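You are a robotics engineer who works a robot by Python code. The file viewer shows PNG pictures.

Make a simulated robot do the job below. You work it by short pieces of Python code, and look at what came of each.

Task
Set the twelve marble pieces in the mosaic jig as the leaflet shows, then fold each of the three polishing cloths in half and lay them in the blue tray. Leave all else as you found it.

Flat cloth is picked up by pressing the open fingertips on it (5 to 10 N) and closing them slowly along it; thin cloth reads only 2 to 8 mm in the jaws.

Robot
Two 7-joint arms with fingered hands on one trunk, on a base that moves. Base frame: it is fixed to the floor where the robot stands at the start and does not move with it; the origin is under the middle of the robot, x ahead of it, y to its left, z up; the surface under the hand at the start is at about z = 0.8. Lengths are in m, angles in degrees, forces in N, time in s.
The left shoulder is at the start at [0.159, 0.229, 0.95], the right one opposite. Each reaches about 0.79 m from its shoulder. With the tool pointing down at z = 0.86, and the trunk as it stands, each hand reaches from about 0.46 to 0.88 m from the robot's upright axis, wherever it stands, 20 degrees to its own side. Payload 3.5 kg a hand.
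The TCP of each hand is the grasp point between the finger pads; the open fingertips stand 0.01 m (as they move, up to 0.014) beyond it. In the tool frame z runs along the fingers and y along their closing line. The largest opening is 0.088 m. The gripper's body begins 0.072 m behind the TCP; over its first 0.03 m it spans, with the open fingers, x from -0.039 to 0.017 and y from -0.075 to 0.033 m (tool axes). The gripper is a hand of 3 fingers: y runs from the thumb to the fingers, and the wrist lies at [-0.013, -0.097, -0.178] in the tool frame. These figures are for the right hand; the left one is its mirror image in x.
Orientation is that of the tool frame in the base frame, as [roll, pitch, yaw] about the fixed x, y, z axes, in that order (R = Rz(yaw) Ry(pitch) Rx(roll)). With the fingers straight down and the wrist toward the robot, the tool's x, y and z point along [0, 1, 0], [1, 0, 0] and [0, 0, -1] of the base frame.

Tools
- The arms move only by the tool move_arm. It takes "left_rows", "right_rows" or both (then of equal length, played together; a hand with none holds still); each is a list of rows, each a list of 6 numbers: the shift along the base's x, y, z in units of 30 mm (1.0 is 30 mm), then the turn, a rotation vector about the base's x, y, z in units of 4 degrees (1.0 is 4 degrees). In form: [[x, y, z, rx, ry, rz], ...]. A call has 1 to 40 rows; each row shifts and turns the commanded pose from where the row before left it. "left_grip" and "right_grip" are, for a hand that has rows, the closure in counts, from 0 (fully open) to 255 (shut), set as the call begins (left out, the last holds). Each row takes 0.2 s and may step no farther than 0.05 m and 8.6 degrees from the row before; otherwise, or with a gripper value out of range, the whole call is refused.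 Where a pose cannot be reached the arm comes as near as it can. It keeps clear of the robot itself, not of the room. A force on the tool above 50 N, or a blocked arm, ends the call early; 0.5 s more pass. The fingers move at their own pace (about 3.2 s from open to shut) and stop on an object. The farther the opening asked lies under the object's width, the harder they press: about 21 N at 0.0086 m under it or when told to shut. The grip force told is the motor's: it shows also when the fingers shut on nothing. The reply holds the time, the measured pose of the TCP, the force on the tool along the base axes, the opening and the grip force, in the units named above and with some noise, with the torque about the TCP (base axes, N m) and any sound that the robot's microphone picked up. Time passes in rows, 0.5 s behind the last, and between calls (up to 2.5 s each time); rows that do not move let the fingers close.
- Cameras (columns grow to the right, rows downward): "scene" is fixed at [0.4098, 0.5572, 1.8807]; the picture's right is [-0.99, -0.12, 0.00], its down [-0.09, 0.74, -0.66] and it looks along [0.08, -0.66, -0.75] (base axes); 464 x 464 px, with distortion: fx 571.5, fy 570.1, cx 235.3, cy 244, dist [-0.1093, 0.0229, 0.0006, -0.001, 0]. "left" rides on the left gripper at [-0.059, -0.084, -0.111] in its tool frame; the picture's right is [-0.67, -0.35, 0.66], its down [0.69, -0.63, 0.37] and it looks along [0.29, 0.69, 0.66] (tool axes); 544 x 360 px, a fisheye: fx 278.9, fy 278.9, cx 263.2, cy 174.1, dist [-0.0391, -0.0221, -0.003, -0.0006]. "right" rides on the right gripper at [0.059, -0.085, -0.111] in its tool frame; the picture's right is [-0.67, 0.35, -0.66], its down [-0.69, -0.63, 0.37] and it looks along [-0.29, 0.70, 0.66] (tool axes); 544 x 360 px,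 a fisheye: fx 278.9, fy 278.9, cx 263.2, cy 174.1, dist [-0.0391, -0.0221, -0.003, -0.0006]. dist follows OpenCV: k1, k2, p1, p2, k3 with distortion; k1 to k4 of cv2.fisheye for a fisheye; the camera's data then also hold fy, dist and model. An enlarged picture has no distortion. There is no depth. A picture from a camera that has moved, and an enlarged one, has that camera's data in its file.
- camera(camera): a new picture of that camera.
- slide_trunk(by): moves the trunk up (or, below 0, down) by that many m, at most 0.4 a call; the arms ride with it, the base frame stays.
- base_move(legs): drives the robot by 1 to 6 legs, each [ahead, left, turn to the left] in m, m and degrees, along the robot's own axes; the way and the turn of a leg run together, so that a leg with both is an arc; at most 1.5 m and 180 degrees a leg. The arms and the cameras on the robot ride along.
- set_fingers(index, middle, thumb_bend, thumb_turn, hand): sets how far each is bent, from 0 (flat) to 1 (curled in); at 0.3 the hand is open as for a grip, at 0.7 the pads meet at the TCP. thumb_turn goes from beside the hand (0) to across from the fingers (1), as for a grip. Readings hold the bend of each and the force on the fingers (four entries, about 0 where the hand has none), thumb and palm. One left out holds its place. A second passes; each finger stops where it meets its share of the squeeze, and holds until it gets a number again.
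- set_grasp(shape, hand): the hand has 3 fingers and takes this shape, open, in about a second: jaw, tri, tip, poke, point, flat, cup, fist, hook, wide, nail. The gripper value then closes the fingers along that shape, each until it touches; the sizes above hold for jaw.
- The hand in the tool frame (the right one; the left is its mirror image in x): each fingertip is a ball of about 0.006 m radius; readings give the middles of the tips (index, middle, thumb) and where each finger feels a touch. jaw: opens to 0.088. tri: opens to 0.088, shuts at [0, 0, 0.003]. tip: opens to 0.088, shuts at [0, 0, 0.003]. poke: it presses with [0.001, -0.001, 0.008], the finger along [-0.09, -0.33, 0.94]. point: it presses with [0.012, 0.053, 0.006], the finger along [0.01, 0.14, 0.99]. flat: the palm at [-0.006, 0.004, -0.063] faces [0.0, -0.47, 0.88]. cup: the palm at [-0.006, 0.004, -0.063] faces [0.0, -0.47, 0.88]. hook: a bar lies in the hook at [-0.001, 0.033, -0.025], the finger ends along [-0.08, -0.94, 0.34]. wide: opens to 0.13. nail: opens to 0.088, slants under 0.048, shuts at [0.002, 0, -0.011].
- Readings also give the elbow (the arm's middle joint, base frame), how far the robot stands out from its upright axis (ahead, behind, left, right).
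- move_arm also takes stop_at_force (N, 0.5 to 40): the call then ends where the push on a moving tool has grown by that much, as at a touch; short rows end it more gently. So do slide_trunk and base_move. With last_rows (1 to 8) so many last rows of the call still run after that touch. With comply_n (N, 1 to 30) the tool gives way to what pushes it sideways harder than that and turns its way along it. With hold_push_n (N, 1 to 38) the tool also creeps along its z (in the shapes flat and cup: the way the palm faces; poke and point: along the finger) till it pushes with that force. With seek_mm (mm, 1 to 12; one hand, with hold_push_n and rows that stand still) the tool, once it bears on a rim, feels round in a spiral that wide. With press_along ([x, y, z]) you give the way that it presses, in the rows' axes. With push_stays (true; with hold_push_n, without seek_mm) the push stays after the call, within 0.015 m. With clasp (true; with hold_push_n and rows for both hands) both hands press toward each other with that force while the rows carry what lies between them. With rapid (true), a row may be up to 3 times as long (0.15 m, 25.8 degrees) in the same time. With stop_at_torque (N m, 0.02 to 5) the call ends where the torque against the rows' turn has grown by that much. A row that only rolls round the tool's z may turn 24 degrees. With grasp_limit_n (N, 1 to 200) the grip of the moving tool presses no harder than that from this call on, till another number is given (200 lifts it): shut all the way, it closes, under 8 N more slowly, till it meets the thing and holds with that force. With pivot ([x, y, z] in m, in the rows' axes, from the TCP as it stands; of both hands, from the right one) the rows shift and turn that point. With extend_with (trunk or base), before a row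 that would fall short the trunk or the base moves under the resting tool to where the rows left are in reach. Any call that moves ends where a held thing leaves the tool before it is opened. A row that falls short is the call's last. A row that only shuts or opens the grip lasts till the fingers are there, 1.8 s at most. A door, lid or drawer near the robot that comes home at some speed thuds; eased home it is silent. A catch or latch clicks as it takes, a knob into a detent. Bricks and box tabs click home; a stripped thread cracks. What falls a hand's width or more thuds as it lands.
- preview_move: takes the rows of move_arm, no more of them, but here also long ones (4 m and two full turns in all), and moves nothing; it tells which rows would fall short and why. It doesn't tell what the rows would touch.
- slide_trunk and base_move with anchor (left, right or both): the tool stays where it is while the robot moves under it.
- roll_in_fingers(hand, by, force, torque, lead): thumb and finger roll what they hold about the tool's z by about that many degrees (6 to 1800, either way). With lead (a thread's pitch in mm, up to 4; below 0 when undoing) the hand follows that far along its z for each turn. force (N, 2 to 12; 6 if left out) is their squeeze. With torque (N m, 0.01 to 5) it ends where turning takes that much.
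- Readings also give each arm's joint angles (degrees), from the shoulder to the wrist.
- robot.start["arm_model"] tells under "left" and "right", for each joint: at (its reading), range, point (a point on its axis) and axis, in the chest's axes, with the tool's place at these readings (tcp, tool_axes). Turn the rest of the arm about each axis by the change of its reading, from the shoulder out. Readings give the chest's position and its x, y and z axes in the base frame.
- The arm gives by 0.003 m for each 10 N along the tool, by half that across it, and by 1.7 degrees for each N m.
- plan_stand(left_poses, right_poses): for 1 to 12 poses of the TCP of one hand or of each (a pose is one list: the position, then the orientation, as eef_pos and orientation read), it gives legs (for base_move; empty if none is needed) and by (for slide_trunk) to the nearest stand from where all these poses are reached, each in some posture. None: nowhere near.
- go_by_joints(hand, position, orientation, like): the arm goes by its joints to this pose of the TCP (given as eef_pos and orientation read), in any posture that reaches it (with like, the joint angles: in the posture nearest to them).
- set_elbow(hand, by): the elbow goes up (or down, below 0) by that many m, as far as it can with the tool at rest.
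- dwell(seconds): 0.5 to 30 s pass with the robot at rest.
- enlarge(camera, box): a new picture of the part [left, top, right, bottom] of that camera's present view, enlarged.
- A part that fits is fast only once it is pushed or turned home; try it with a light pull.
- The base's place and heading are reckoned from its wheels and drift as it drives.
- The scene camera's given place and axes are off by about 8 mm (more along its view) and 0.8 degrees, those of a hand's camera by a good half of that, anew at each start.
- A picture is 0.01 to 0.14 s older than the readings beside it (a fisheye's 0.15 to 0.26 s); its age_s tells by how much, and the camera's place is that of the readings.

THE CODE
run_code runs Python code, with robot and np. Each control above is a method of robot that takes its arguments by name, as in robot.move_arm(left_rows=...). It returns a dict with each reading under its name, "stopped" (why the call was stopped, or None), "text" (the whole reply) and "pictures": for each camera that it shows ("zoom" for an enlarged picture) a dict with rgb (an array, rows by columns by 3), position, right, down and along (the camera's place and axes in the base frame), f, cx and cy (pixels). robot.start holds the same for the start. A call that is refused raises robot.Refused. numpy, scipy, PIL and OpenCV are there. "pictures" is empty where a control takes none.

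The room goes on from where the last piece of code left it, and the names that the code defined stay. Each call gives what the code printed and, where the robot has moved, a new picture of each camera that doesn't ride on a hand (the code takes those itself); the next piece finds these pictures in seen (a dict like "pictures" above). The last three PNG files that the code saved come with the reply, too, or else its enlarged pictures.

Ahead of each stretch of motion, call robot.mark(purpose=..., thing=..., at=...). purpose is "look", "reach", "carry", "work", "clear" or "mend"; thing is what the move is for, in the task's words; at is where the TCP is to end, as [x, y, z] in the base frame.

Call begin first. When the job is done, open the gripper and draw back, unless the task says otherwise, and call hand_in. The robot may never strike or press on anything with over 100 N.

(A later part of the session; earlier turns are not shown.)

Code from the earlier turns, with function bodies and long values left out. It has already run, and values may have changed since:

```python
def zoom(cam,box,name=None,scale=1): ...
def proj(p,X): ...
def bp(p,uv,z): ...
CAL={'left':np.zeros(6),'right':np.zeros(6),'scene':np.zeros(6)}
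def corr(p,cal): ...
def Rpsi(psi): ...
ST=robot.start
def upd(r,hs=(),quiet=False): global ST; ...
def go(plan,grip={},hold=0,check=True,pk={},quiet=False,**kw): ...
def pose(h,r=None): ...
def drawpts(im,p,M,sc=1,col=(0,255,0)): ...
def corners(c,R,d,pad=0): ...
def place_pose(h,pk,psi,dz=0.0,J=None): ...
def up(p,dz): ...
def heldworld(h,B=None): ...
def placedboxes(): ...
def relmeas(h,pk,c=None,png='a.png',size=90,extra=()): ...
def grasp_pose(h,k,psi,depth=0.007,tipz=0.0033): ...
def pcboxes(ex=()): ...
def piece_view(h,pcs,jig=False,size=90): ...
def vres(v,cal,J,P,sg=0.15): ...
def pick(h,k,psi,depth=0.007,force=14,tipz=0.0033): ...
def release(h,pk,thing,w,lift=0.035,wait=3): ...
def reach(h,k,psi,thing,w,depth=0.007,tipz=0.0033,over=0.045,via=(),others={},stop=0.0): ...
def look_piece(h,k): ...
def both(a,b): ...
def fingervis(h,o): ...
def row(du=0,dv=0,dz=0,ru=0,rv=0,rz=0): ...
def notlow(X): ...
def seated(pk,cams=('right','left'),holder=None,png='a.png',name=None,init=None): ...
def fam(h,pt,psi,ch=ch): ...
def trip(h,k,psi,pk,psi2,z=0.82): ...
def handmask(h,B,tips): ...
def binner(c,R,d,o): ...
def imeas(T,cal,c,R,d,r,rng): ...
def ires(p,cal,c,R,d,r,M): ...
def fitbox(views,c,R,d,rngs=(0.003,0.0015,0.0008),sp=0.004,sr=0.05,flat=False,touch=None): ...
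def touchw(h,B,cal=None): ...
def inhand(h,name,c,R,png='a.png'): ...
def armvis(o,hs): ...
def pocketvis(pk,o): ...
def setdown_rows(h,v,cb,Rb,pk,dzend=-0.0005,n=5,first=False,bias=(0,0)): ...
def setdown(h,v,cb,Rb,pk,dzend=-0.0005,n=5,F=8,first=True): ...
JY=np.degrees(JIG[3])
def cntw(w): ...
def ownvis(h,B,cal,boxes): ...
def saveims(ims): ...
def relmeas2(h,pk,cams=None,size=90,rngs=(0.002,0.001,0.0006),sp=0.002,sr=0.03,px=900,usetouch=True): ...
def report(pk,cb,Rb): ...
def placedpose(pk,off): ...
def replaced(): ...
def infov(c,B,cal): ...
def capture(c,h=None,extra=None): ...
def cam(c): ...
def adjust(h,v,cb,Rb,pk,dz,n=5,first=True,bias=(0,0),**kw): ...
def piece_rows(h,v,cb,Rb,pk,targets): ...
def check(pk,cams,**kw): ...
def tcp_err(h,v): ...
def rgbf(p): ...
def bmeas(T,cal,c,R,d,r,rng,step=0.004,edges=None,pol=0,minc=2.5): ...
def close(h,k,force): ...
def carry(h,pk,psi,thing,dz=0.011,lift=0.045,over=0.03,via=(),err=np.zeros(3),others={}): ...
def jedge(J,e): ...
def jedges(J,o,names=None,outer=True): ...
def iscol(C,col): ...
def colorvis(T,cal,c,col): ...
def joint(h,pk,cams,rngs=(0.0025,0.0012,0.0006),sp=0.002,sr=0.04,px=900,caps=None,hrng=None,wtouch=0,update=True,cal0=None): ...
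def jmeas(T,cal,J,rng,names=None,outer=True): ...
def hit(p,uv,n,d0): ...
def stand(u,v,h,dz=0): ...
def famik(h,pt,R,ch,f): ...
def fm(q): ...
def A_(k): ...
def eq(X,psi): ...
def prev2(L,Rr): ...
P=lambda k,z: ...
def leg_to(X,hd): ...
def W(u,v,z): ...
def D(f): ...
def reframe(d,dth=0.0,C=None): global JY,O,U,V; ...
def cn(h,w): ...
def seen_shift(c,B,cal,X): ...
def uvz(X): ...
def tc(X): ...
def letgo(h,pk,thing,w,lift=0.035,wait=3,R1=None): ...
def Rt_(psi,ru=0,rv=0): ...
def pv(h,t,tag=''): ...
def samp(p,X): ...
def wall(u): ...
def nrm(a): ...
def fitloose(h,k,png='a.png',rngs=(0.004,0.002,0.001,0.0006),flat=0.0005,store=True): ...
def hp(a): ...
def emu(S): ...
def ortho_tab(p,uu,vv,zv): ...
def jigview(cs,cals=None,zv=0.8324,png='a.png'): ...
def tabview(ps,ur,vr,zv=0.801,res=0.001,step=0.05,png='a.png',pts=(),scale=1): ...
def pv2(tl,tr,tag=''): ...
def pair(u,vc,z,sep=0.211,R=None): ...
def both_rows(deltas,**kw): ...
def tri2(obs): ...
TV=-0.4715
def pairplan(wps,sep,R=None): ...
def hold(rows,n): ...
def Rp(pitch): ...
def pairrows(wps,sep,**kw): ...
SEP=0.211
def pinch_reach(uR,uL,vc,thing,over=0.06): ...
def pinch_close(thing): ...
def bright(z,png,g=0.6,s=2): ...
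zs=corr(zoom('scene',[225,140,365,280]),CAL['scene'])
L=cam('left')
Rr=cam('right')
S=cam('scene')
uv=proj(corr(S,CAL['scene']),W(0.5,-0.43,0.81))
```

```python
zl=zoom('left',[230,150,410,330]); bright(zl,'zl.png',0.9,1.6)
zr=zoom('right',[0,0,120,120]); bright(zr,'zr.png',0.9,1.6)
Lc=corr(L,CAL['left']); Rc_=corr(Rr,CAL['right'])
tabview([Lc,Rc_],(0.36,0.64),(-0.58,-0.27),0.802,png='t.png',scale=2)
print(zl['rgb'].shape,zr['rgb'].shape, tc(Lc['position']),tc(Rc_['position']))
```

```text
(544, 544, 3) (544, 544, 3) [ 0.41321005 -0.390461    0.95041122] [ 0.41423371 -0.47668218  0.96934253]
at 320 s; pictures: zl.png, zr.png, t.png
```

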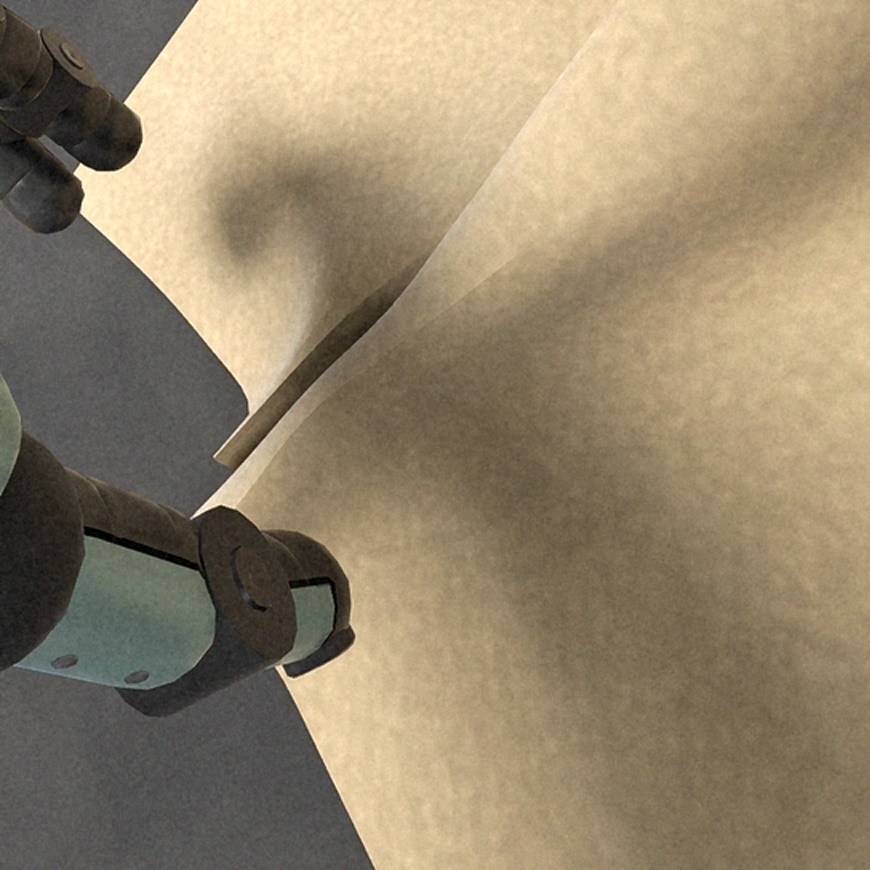

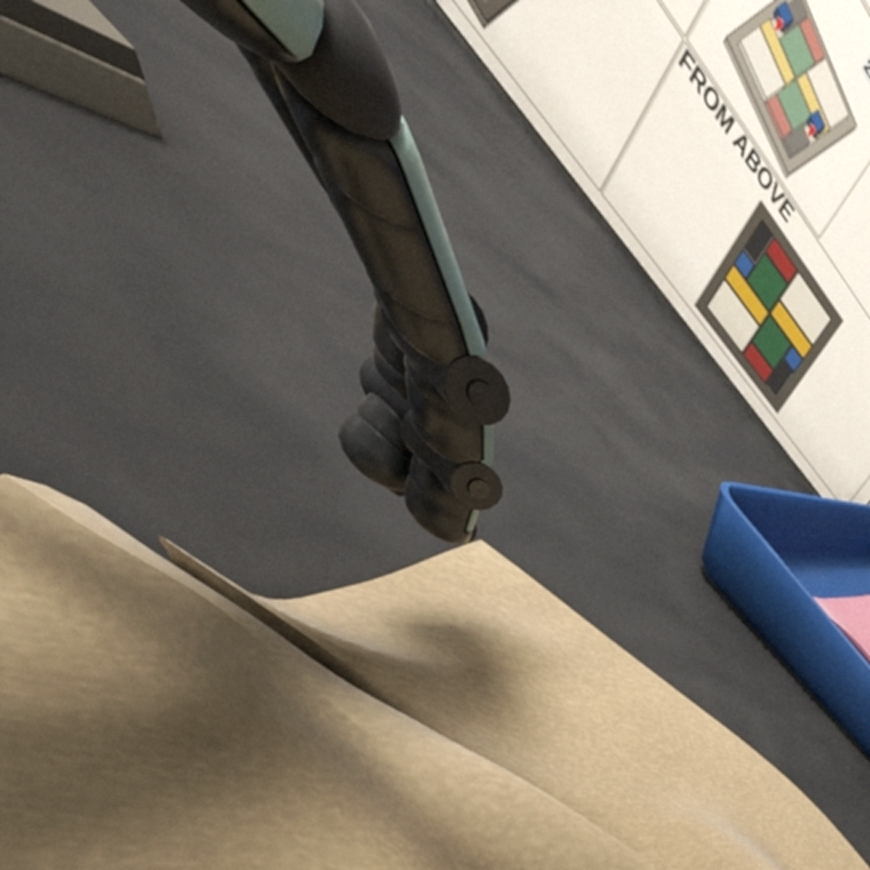

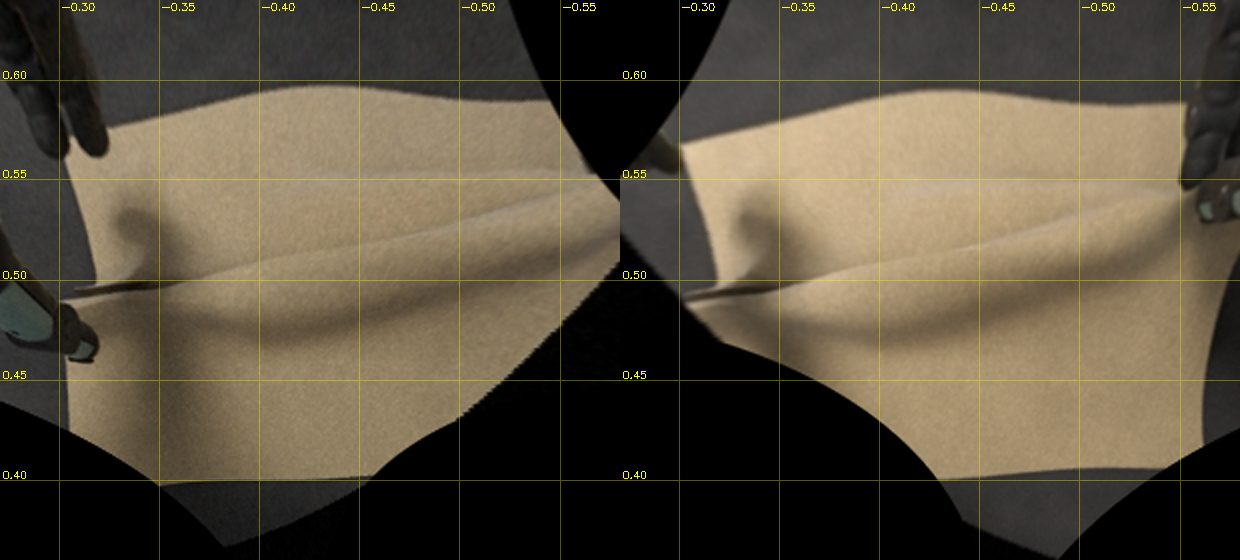

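```python
zlc=corr(zl,CAL['left']); zrc=corr(zr,CAL['right'])
print(tri2([(zlc,(215/1.6,458/1.6)),(zrc,(160/1.6,540/1.6))]))
print(tri2([(zlc,(248/1.6,412/1.6)),(zrc,(262/1.6,597/1.6))]))
print(tri2([(zlc,(395/1.6,303/1.6)),(zrc,(375/1.6,697/1.6))]))
# ray of main hump's end in right cam: points at different heights
for z in (0.81,0.815,0.82,0.825,0.83):
    X=bp(zrc,np.array([[5/1.6,476/1.6]]),z)[0]; print(z,tc(X).round(4),(proj(zlc,X)*1.6).round())
print(SEP, TV)
```

```text
(array([ 0.4873, -0.3148,  0.8144]), [np.float64(0.6), np.float64(0.6)])
(array([ 0.4987, -0.3161,  0.7999]), [np.float64(0.0), np.float64(0.0)])
(array([ 0.495 , -0.3497,  0.8031]), [np.float64(0.2), np.float64(0.2)])
0.81 [ 0.4785 -0.2968  0.81  ] [177. 580.]
0.815 [ 0.4764 -0.3024  0.815 ] [187. 570.]
0.82 [ 0.4744 -0.3081  0.82  ] [197. 559.]
0.825 [ 0.4724 -0.3137  0.825 ] [209. 546.]
0.83 [ 0.4704 -0.3194  0.83  ] [221. 533.]
0.211 -0.4715
at 320 s; pictures: none, as the robot has not moved
```

```python
P=W(0.4865,-0.342,0.8130); R=Rpsi(JY)
robot.mark(purpose='mend',thing='tan polishing cloth: pinch the ridge at its left end',at=P.tolist())
r=go({'left':[(up(P,0.018),R,0.012),(P,R,0.008)]},{'left':cn('left',0.056)},hold=2)
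print(tc(pose('left')[0]))
L=cam('left'); bright(L,'l.png',0.7,2)
zl=zoom('left',[200,130,380,310]); bright(zl,'zl.png',0.9,1.6)
zr=zoom('right',[0,0,120,120]); bright(zr,'zr.png',0.9,1.6)
```

```text
t 321.8 stopped None chest [0.0244, -0.4455, 0.9357] [-0.041, 0.414]
  left [0.3964, -0.4425, 0.813] [179.8, 0.0, 77.4] F [1.1, 1.2, 0.2] w 0.0561 gf 0.1 ff [0.1, 0.1, 0.0, 0.0, 0.0, 0.0] 
    q [127.1, 63.0, -80.3, 141.6, 105.6, -110.0, 143.6] tips [[-0.0051, 0.0321, 0.003], [0.01, 0.0342, 0.0031], [-0.0007, -0.0348, 0.0032]]
   left_mean force : [1.03, 1.21, 0.14]
   right_mean force : [1.96, -0.65, -2.2]
   left joints allow a turn about the tool's z of : [140.0, -50.0]
[ 0.48687316 -0.34190096  0.81304827]
at 322 s; pictures: scene, l.png, zl.png, zr.png
```

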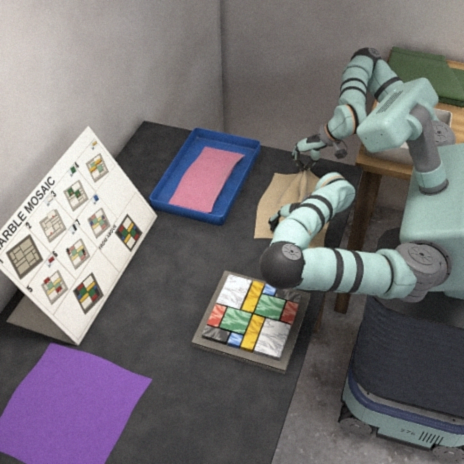

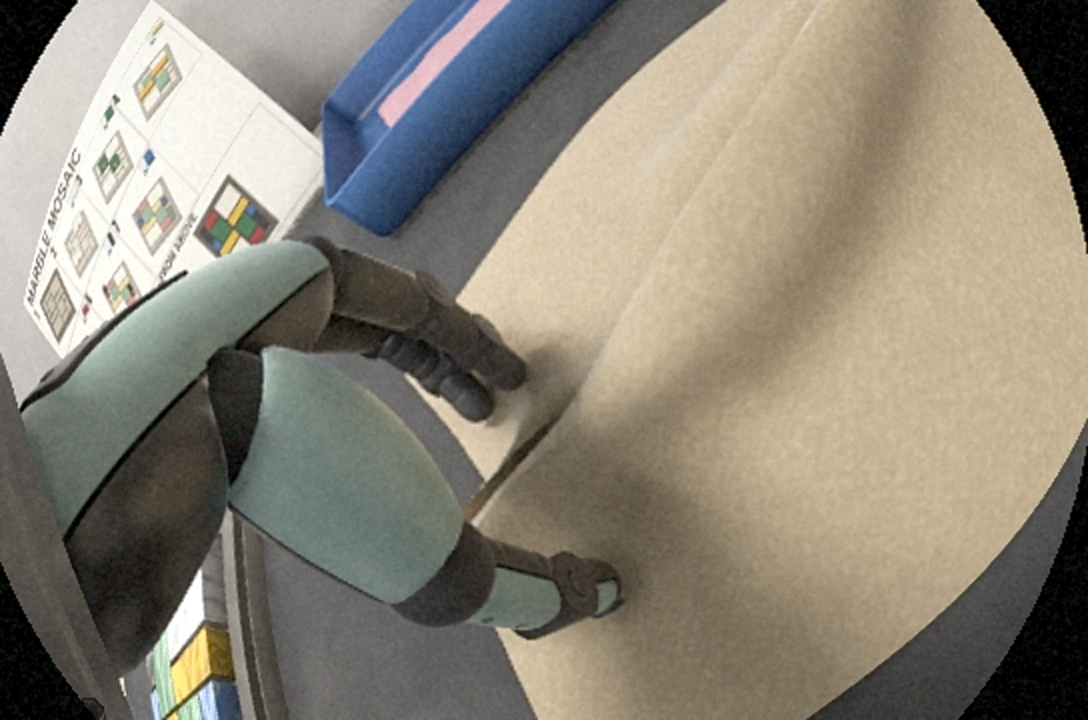

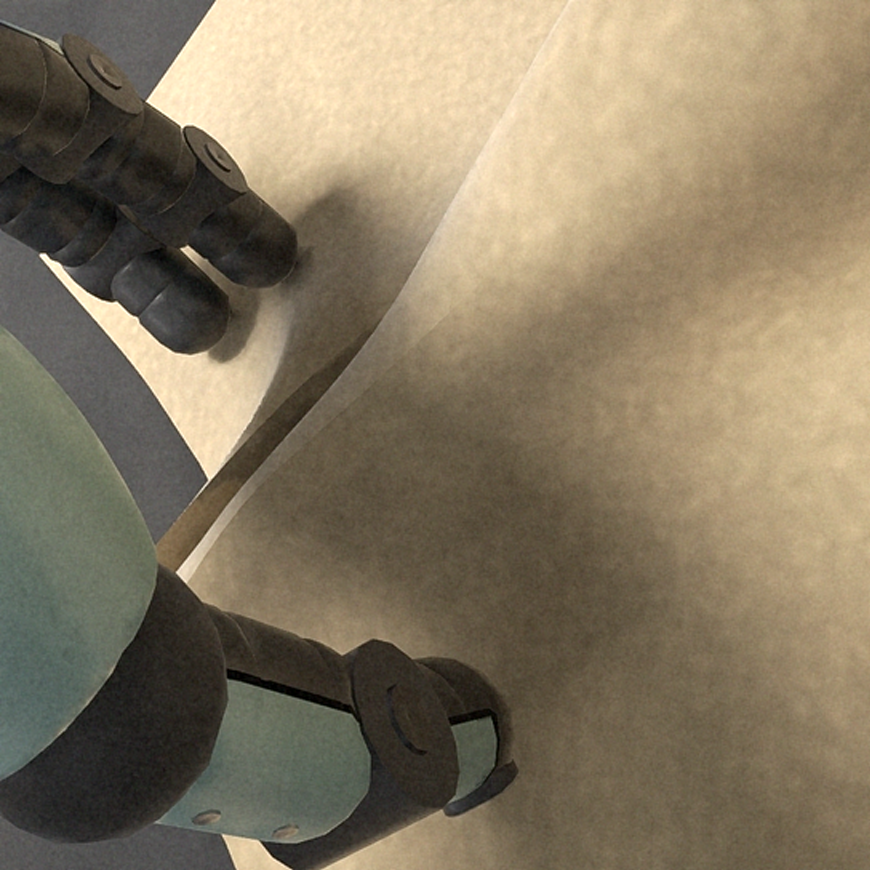

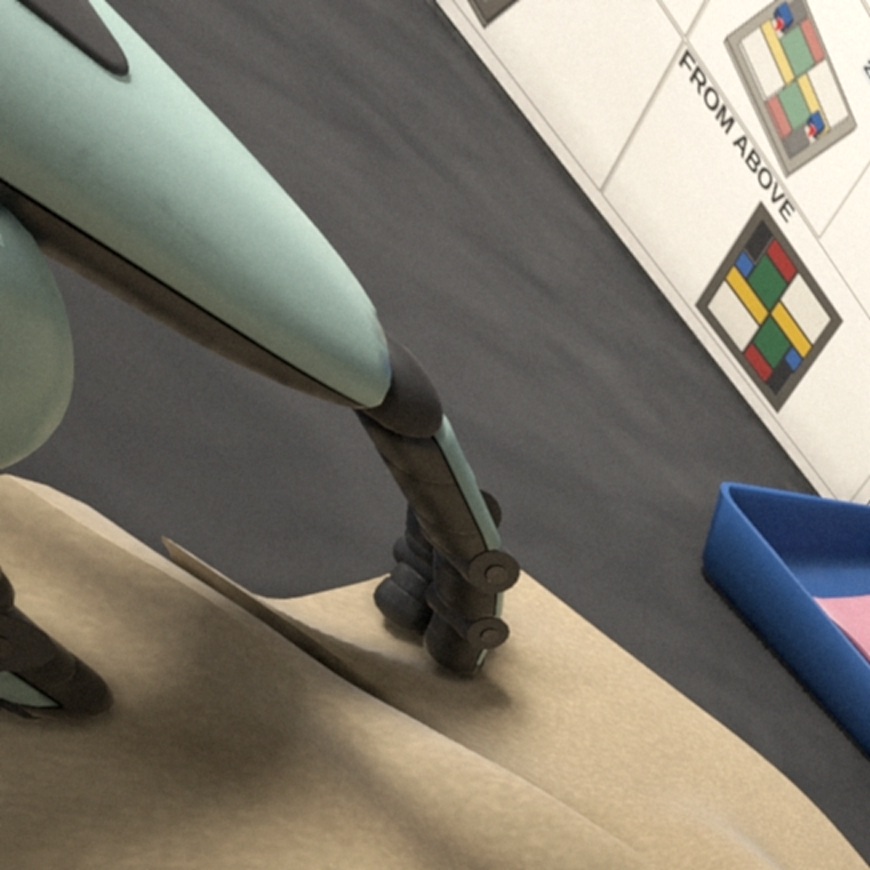

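```python
robot.mark(purpose='work',thing='tan polishing cloth: pinch the ridge at its left end',at=pose('left')[0].tolist())
r=upd(robot.move_arm(left_rows=[row(0,0,-1)]+[[0]*6]*3,left_grip=cn('left',0.022),grasp_limit_n=15),['left'])
print(tc(pose('left')[0]))
zl=zoom('left',[200,130,380,310]); bright(zl,'zl.png',0.9,1.6)
zr=zoom('right',[0,30,100,130]); bright(zr,'zr.png',0.9,1.6)
```

```text
t 323.1 stopped None chest [0.0245, -0.4455, 0.9357] [-0.041, 0.414]
  left [0.3965, -0.442, 0.8122] [179.8, 0.1, 77.5] F [0.8, 0.9, -0.5] w 0.02 gf 5.8 ff [0.0, 0.1, 0.0, 0.0, 0.1, 0.1] 
    q [127.0, 63.1, -80.4, 141.7, 105.4, -109.9, 143.6] tips [[-0.0046, 0.0089, 0.0011], [0.0086, 0.0117, 0.0022], [-0.0018, -0.0078, 0.0003]]
   left_mean force : [0.75, 0.98, -0.34]
   right_mean force : [1.98, -0.69, -2.21]
   left joints allow a turn about the tool's z of : [140.0, -50.0]
[ 0.48694452 -0.34126643  0.81225639]
at 324 s; pictures: scene, zl.png, zr.png
```

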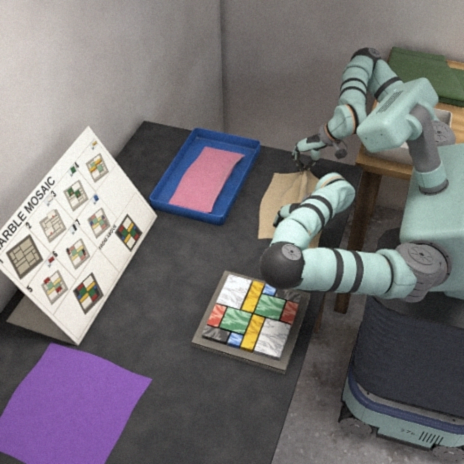

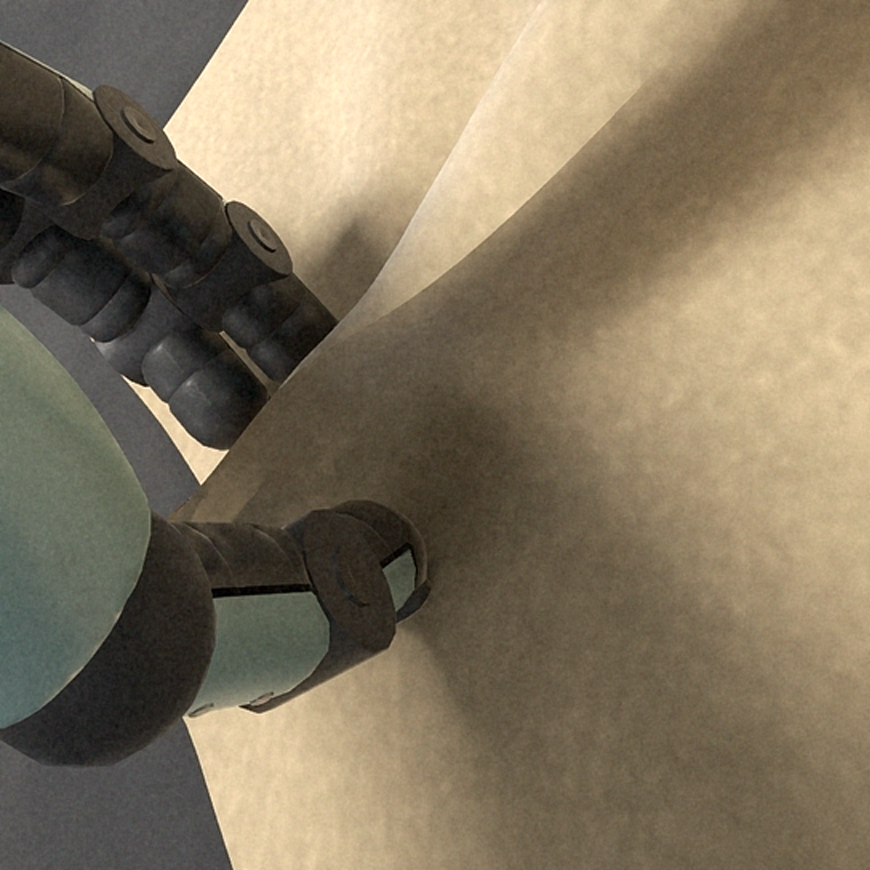

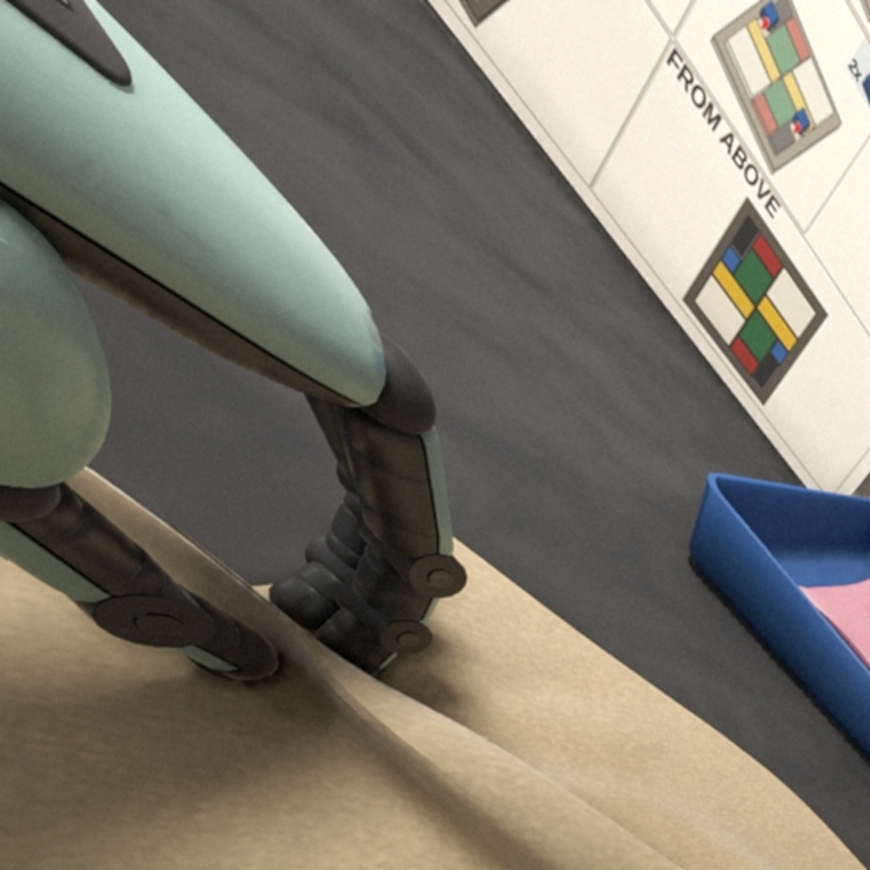

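```python
r=upd(robot.move_arm(left_rows=[[0]*6]*4,left_grip=255,grasp_limit_n=15),['left'])
print(tc(pose('left')[0]))
zl=zoom('left',[200,130,380,310]); bright(zl,'zl.png',0.9,1.6)
zr=zoom('right',[0,30,100,130]); bright(zr,'zr.png',0.9,1.6)
```

```text
t 325.1 stopped None chest [0.0244, -0.4455, 0.9357] [-0.041, 0.414]
  left [0.3966, -0.4421, 0.8126] [179.8, 0.1, 77.4] F [1.5, 0.9, 0.8] w 0.0064 gf 15.2 ff [0.0, 0.0, 0.1, 0.0, 0.1, 0.1] 
    q [127.0, 63.1, -80.4, 141.6, 105.4, -109.9, 143.6] tips [[-0.0045, 0.0065, 0.0027], [0.0098, 0.0066, 0.0022], [0.0003, -0.0058, 0.0005]]
   left_mean force : [0.95, 0.79, 0.03]
   right_mean force : [1.98, -0.66, -2.23]
   left joints allow a turn about the tool's z of : [140.0, -50.0]
[ 0.48700355 -0.3413873   0.81267251]
at 325 s; pictures: scene, zl.png, zr.png
```

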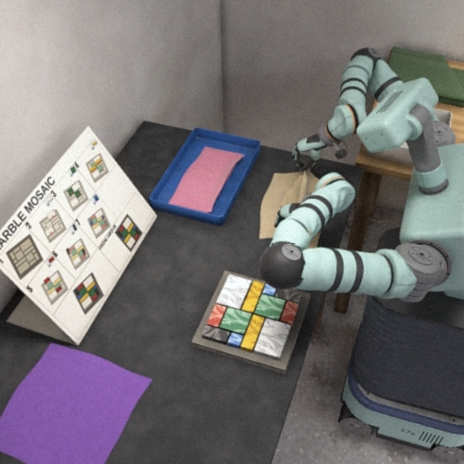

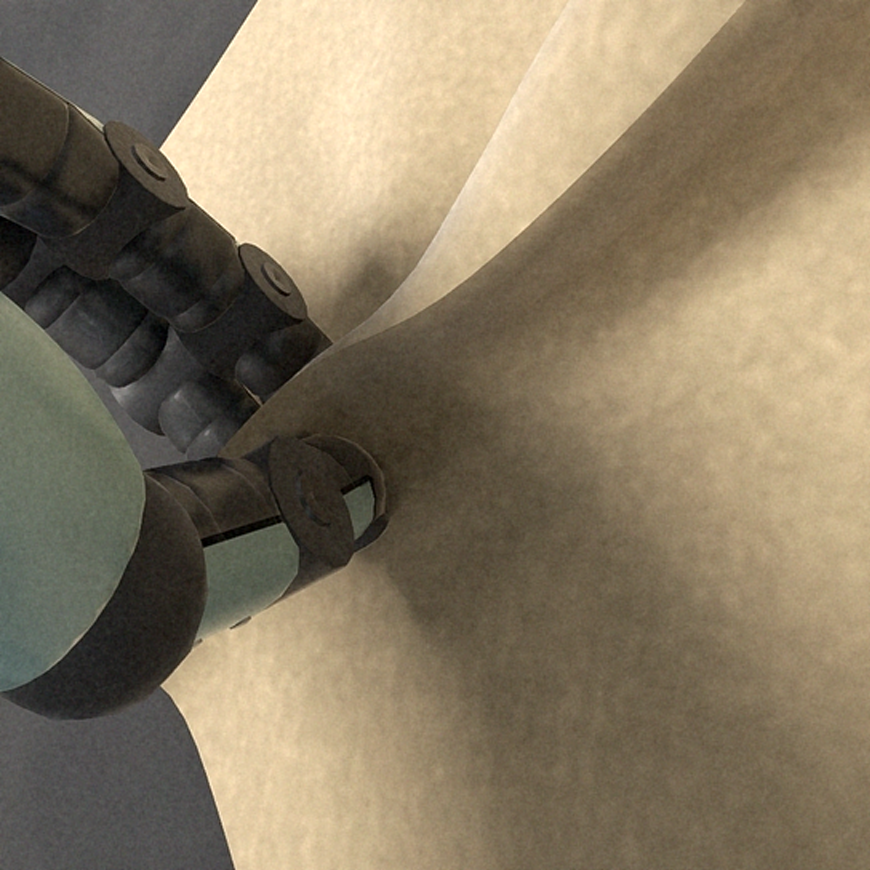

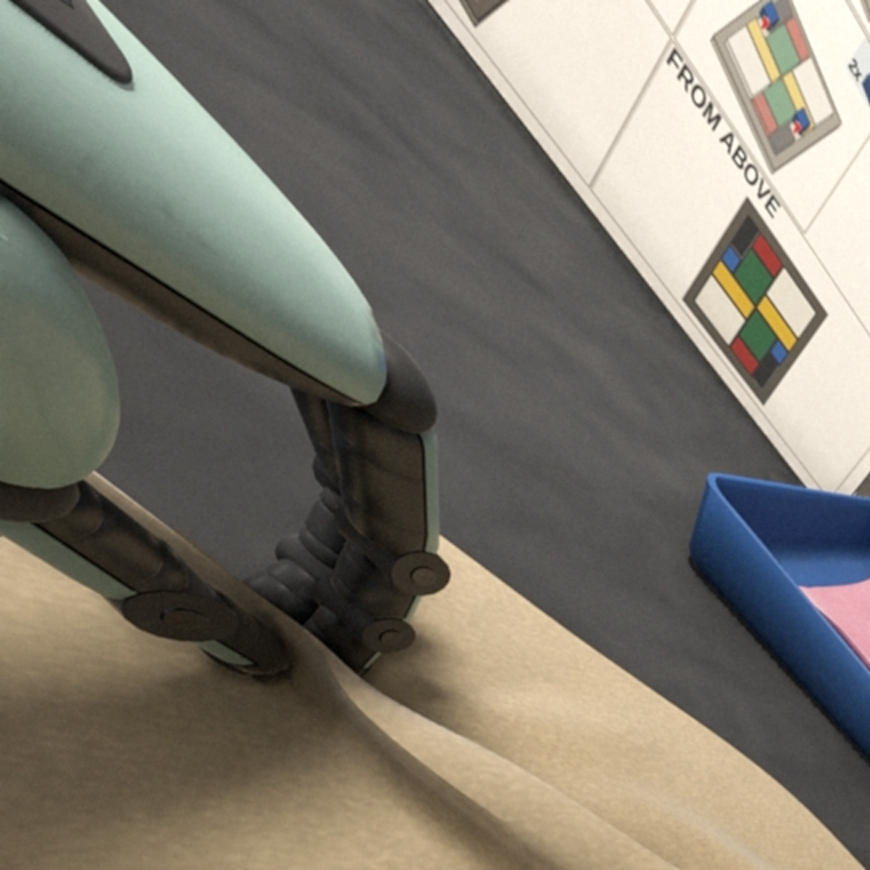

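```python
robot.mark(purpose='work',thing='tan polishing cloth: lift its middle line so the halves hang together',at=W(0.497,-0.338,0.861).tolist())
dz=[2,4,7,10,11,9,6]
rows=[row(d*10/49,d*3/49,d) for d in dz]
r=upd(robot.move_arm(left_rows=rows),['left'])
print(tc(pose('left')[0]))
L=cam('left'); Rr=cam('right'); bright(L,'l.png',0.7,2); bright(Rr,'r.png',0.7,2)
z=zoom('scene',[228,142,358,272],'s.png',1.6)
```

```text
t 326.9 stopped None chest [0.0244, -0.4454, 0.9357] [-0.041, 0.414]
  left [0.4071, -0.4419, 0.8612] [179.8, 0.0, 77.5] F [0.2, 0.5, -2.0] w 0.0062 gf 15.0 ff [0.1, 0.0, 0.1, 0.1, 0.0, 0.0] 
    q [132.5, 66.1, -76.7, 137.1, 113.9, -109.7, 136.5] tips [[-0.0045, 0.0065, 0.0027], [0.0089, 0.0071, 0.0027], [0.0003, -0.0058, 0.0005]]
   left joints allow a turn about the tool's z of : [130.0, -50.0]
[ 0.49704142 -0.33903096  0.86129957]
at 327 s; pictures: scene, l.png, r.png, s.png
```

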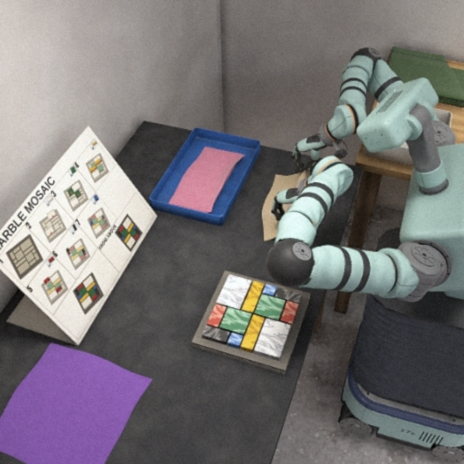

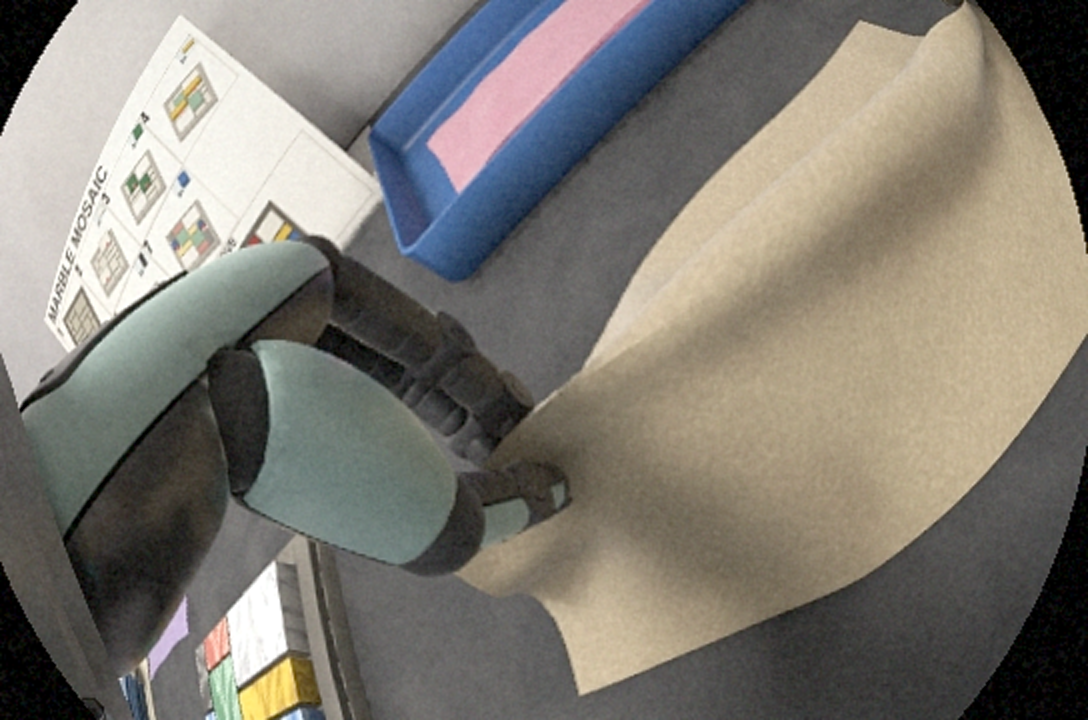

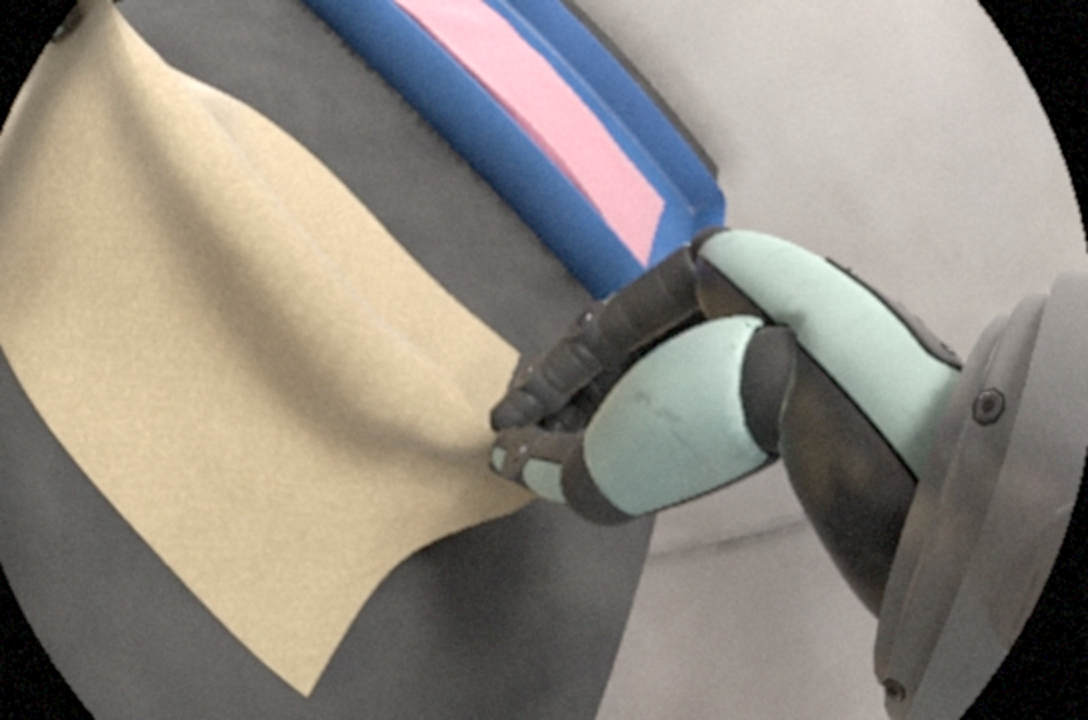

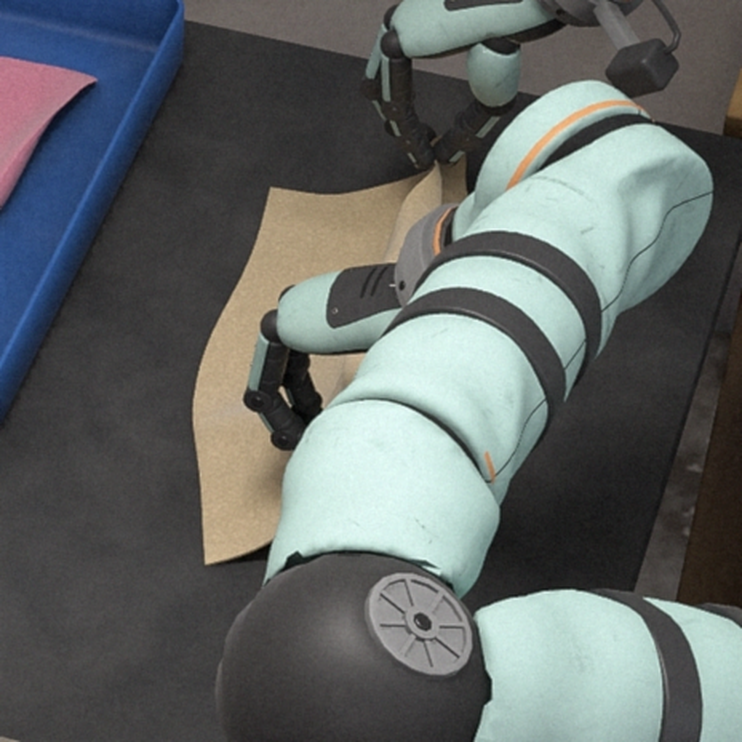

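```python
SEP2=0.204
rows=pairrows([(0.503,-0.440,0.935,0,0.014),(0.55,-0.455,0.99,0,0.018)],SEP2,ease=3)
print(len(rows['left_rows']),robot.preview_move(**rows)['text'])
robot.mark(purpose='work',thing='tan polishing cloth: lift its middle line so the halves hang together',at=W(0.55,-0.455-SEP2/2,0.99).tolist())
r=upd(robot.move_arm(**rows),['left','right'])
print(tc(pose('left')[0]),tc(pose('right')[0]))
L=cam('left'); Rr=cam('right'); bright(L,'l.png',0.7,2); bright(Rr,'r.png',0.7,2)
z=zoom('scene',[205,110,355,260],'s.png',1.6)
```

```text
13 every row is in reach
left fingertips at the last pose, as now bent (base frame): [[0.462, -0.472, 0.987], [0.464, -0.46, 0.987], [0.45, -0.466, 0.989]]
right fingertips at the last pose, as now bent (base frame): [[0.417, -0.666, 0.987], [0.417, -0.678, 0.989], [0.407, -0.668, 0.99]]
t 330.3 stopped None chest [0.0245, -0.4456, 0.9359] [-0.041, 0.414]
  left [0.4553, -0.4677, 0.9897] [-180.0, 0.0, 77.5] F [-0.6, 0.1, -0.2] w 0.0062 gf 14.8 ff [0.1, 0.0, 0.1, 0.1, 0.1, 0.0] 
    q [142.9, 62.5, -71.7, 111.7, 129.2, -117.3, 119.9] tips [[-0.0045, 0.0065, 0.0027], [0.0089, 0.0071, 0.0027], [-0.0007, -0.0062, 0.0011]]
  right [0.4106, -0.6671, 0.99] [180.0, -0.2, 77.6] F [2.2, 0.6, -1.5] w 0.0059 gf 14.9 ff [0.0, 0.0, 0.0, 0.0, 0.0, 0.0] 
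    q [134.8, 72.7, -62.8, 116.4, 131.0, -121.3, 115.7] tips [[0.003, 0.0059, 0.0028], [-0.0086, 0.01, 0.0014], [-0.0019, -0.0037, 0.0003]]
   left joints allow a turn about the tool's z of : [100.0, -60.0]
   right joints allow a turn about the tool's z of : [60.0, -90.0]
[ 0.54976364 -0.35360239  0.98982887] [ 0.55008717 -0.55769674  0.9898265 ]
at 331 s; pictures: scene, l.png, r.png, s.png
```

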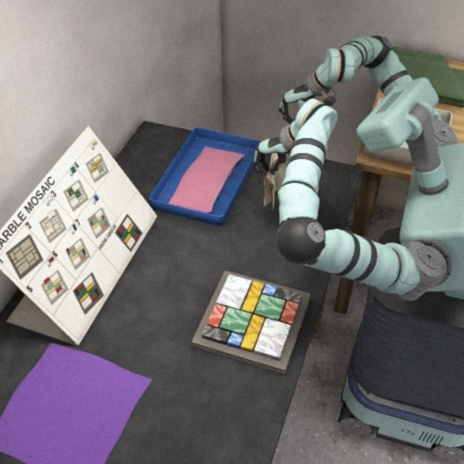

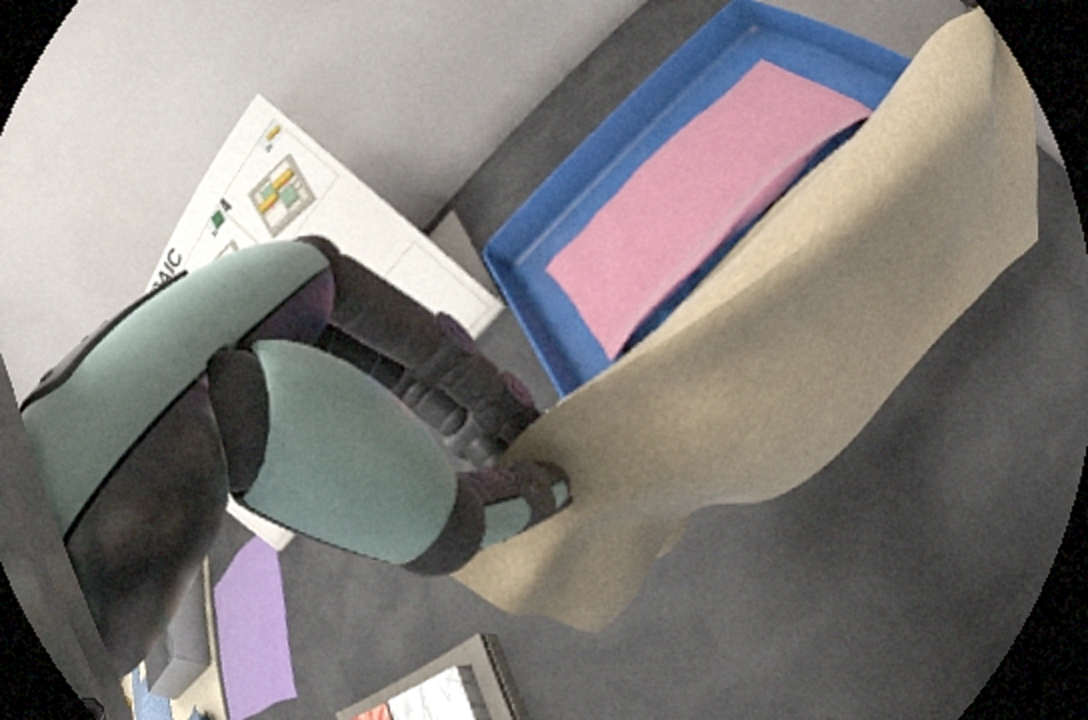

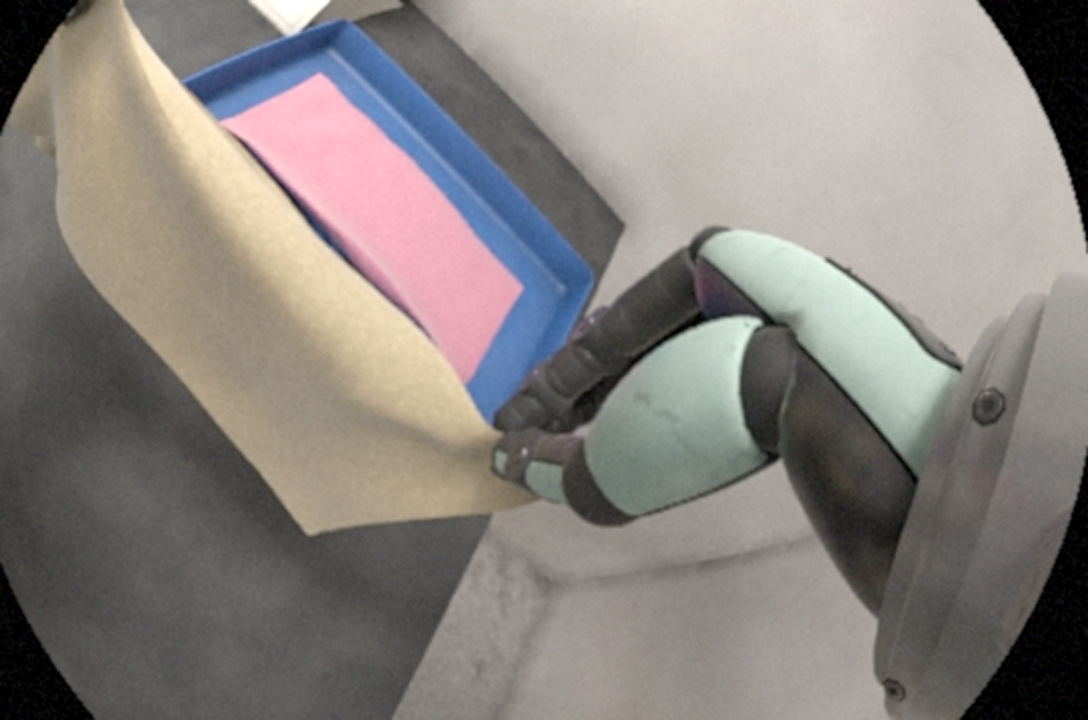

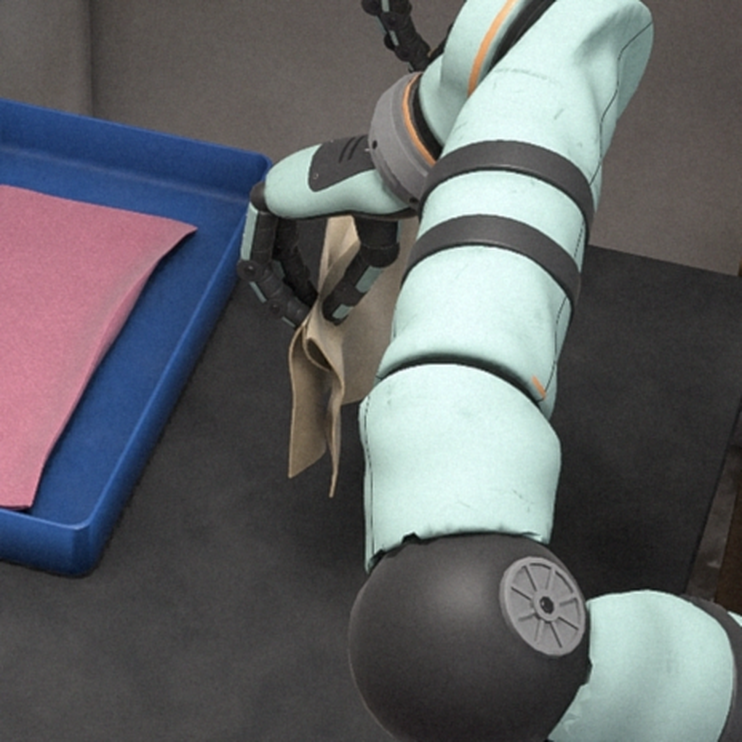

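```python
zs=zoom('scene',[245,160,295,220]); bright(zs,'zs.png',0.7,1.5)
zl=zoom('left',[215,200,365,330]); bright(zl,'zl.png',0.8,1.5)
zr=zoom('right',[0,0,120,130]); bright(zr,'zr.png',0.8,1.5)
print(zs['rgb'].shape,zl['rgb'].shape,zr['rgb'].shape)
Lc=corr(L,CAL['left']); Rc_=corr(Rr,CAL['right'])
print('near right corner',tri2([(Lc,(1038/2,238/2)),(Rc_,(310/2,535/2))]))
```

```text
(464, 464, 3) (544, 544, 3) (544, 544, 3)
near right corner (array([ 0.5283, -0.5522,  0.8699]), [np.float64(0.2), np.float64(0.2)])
at 331 s; pictures: zs.png, zl.png, zr.png
```

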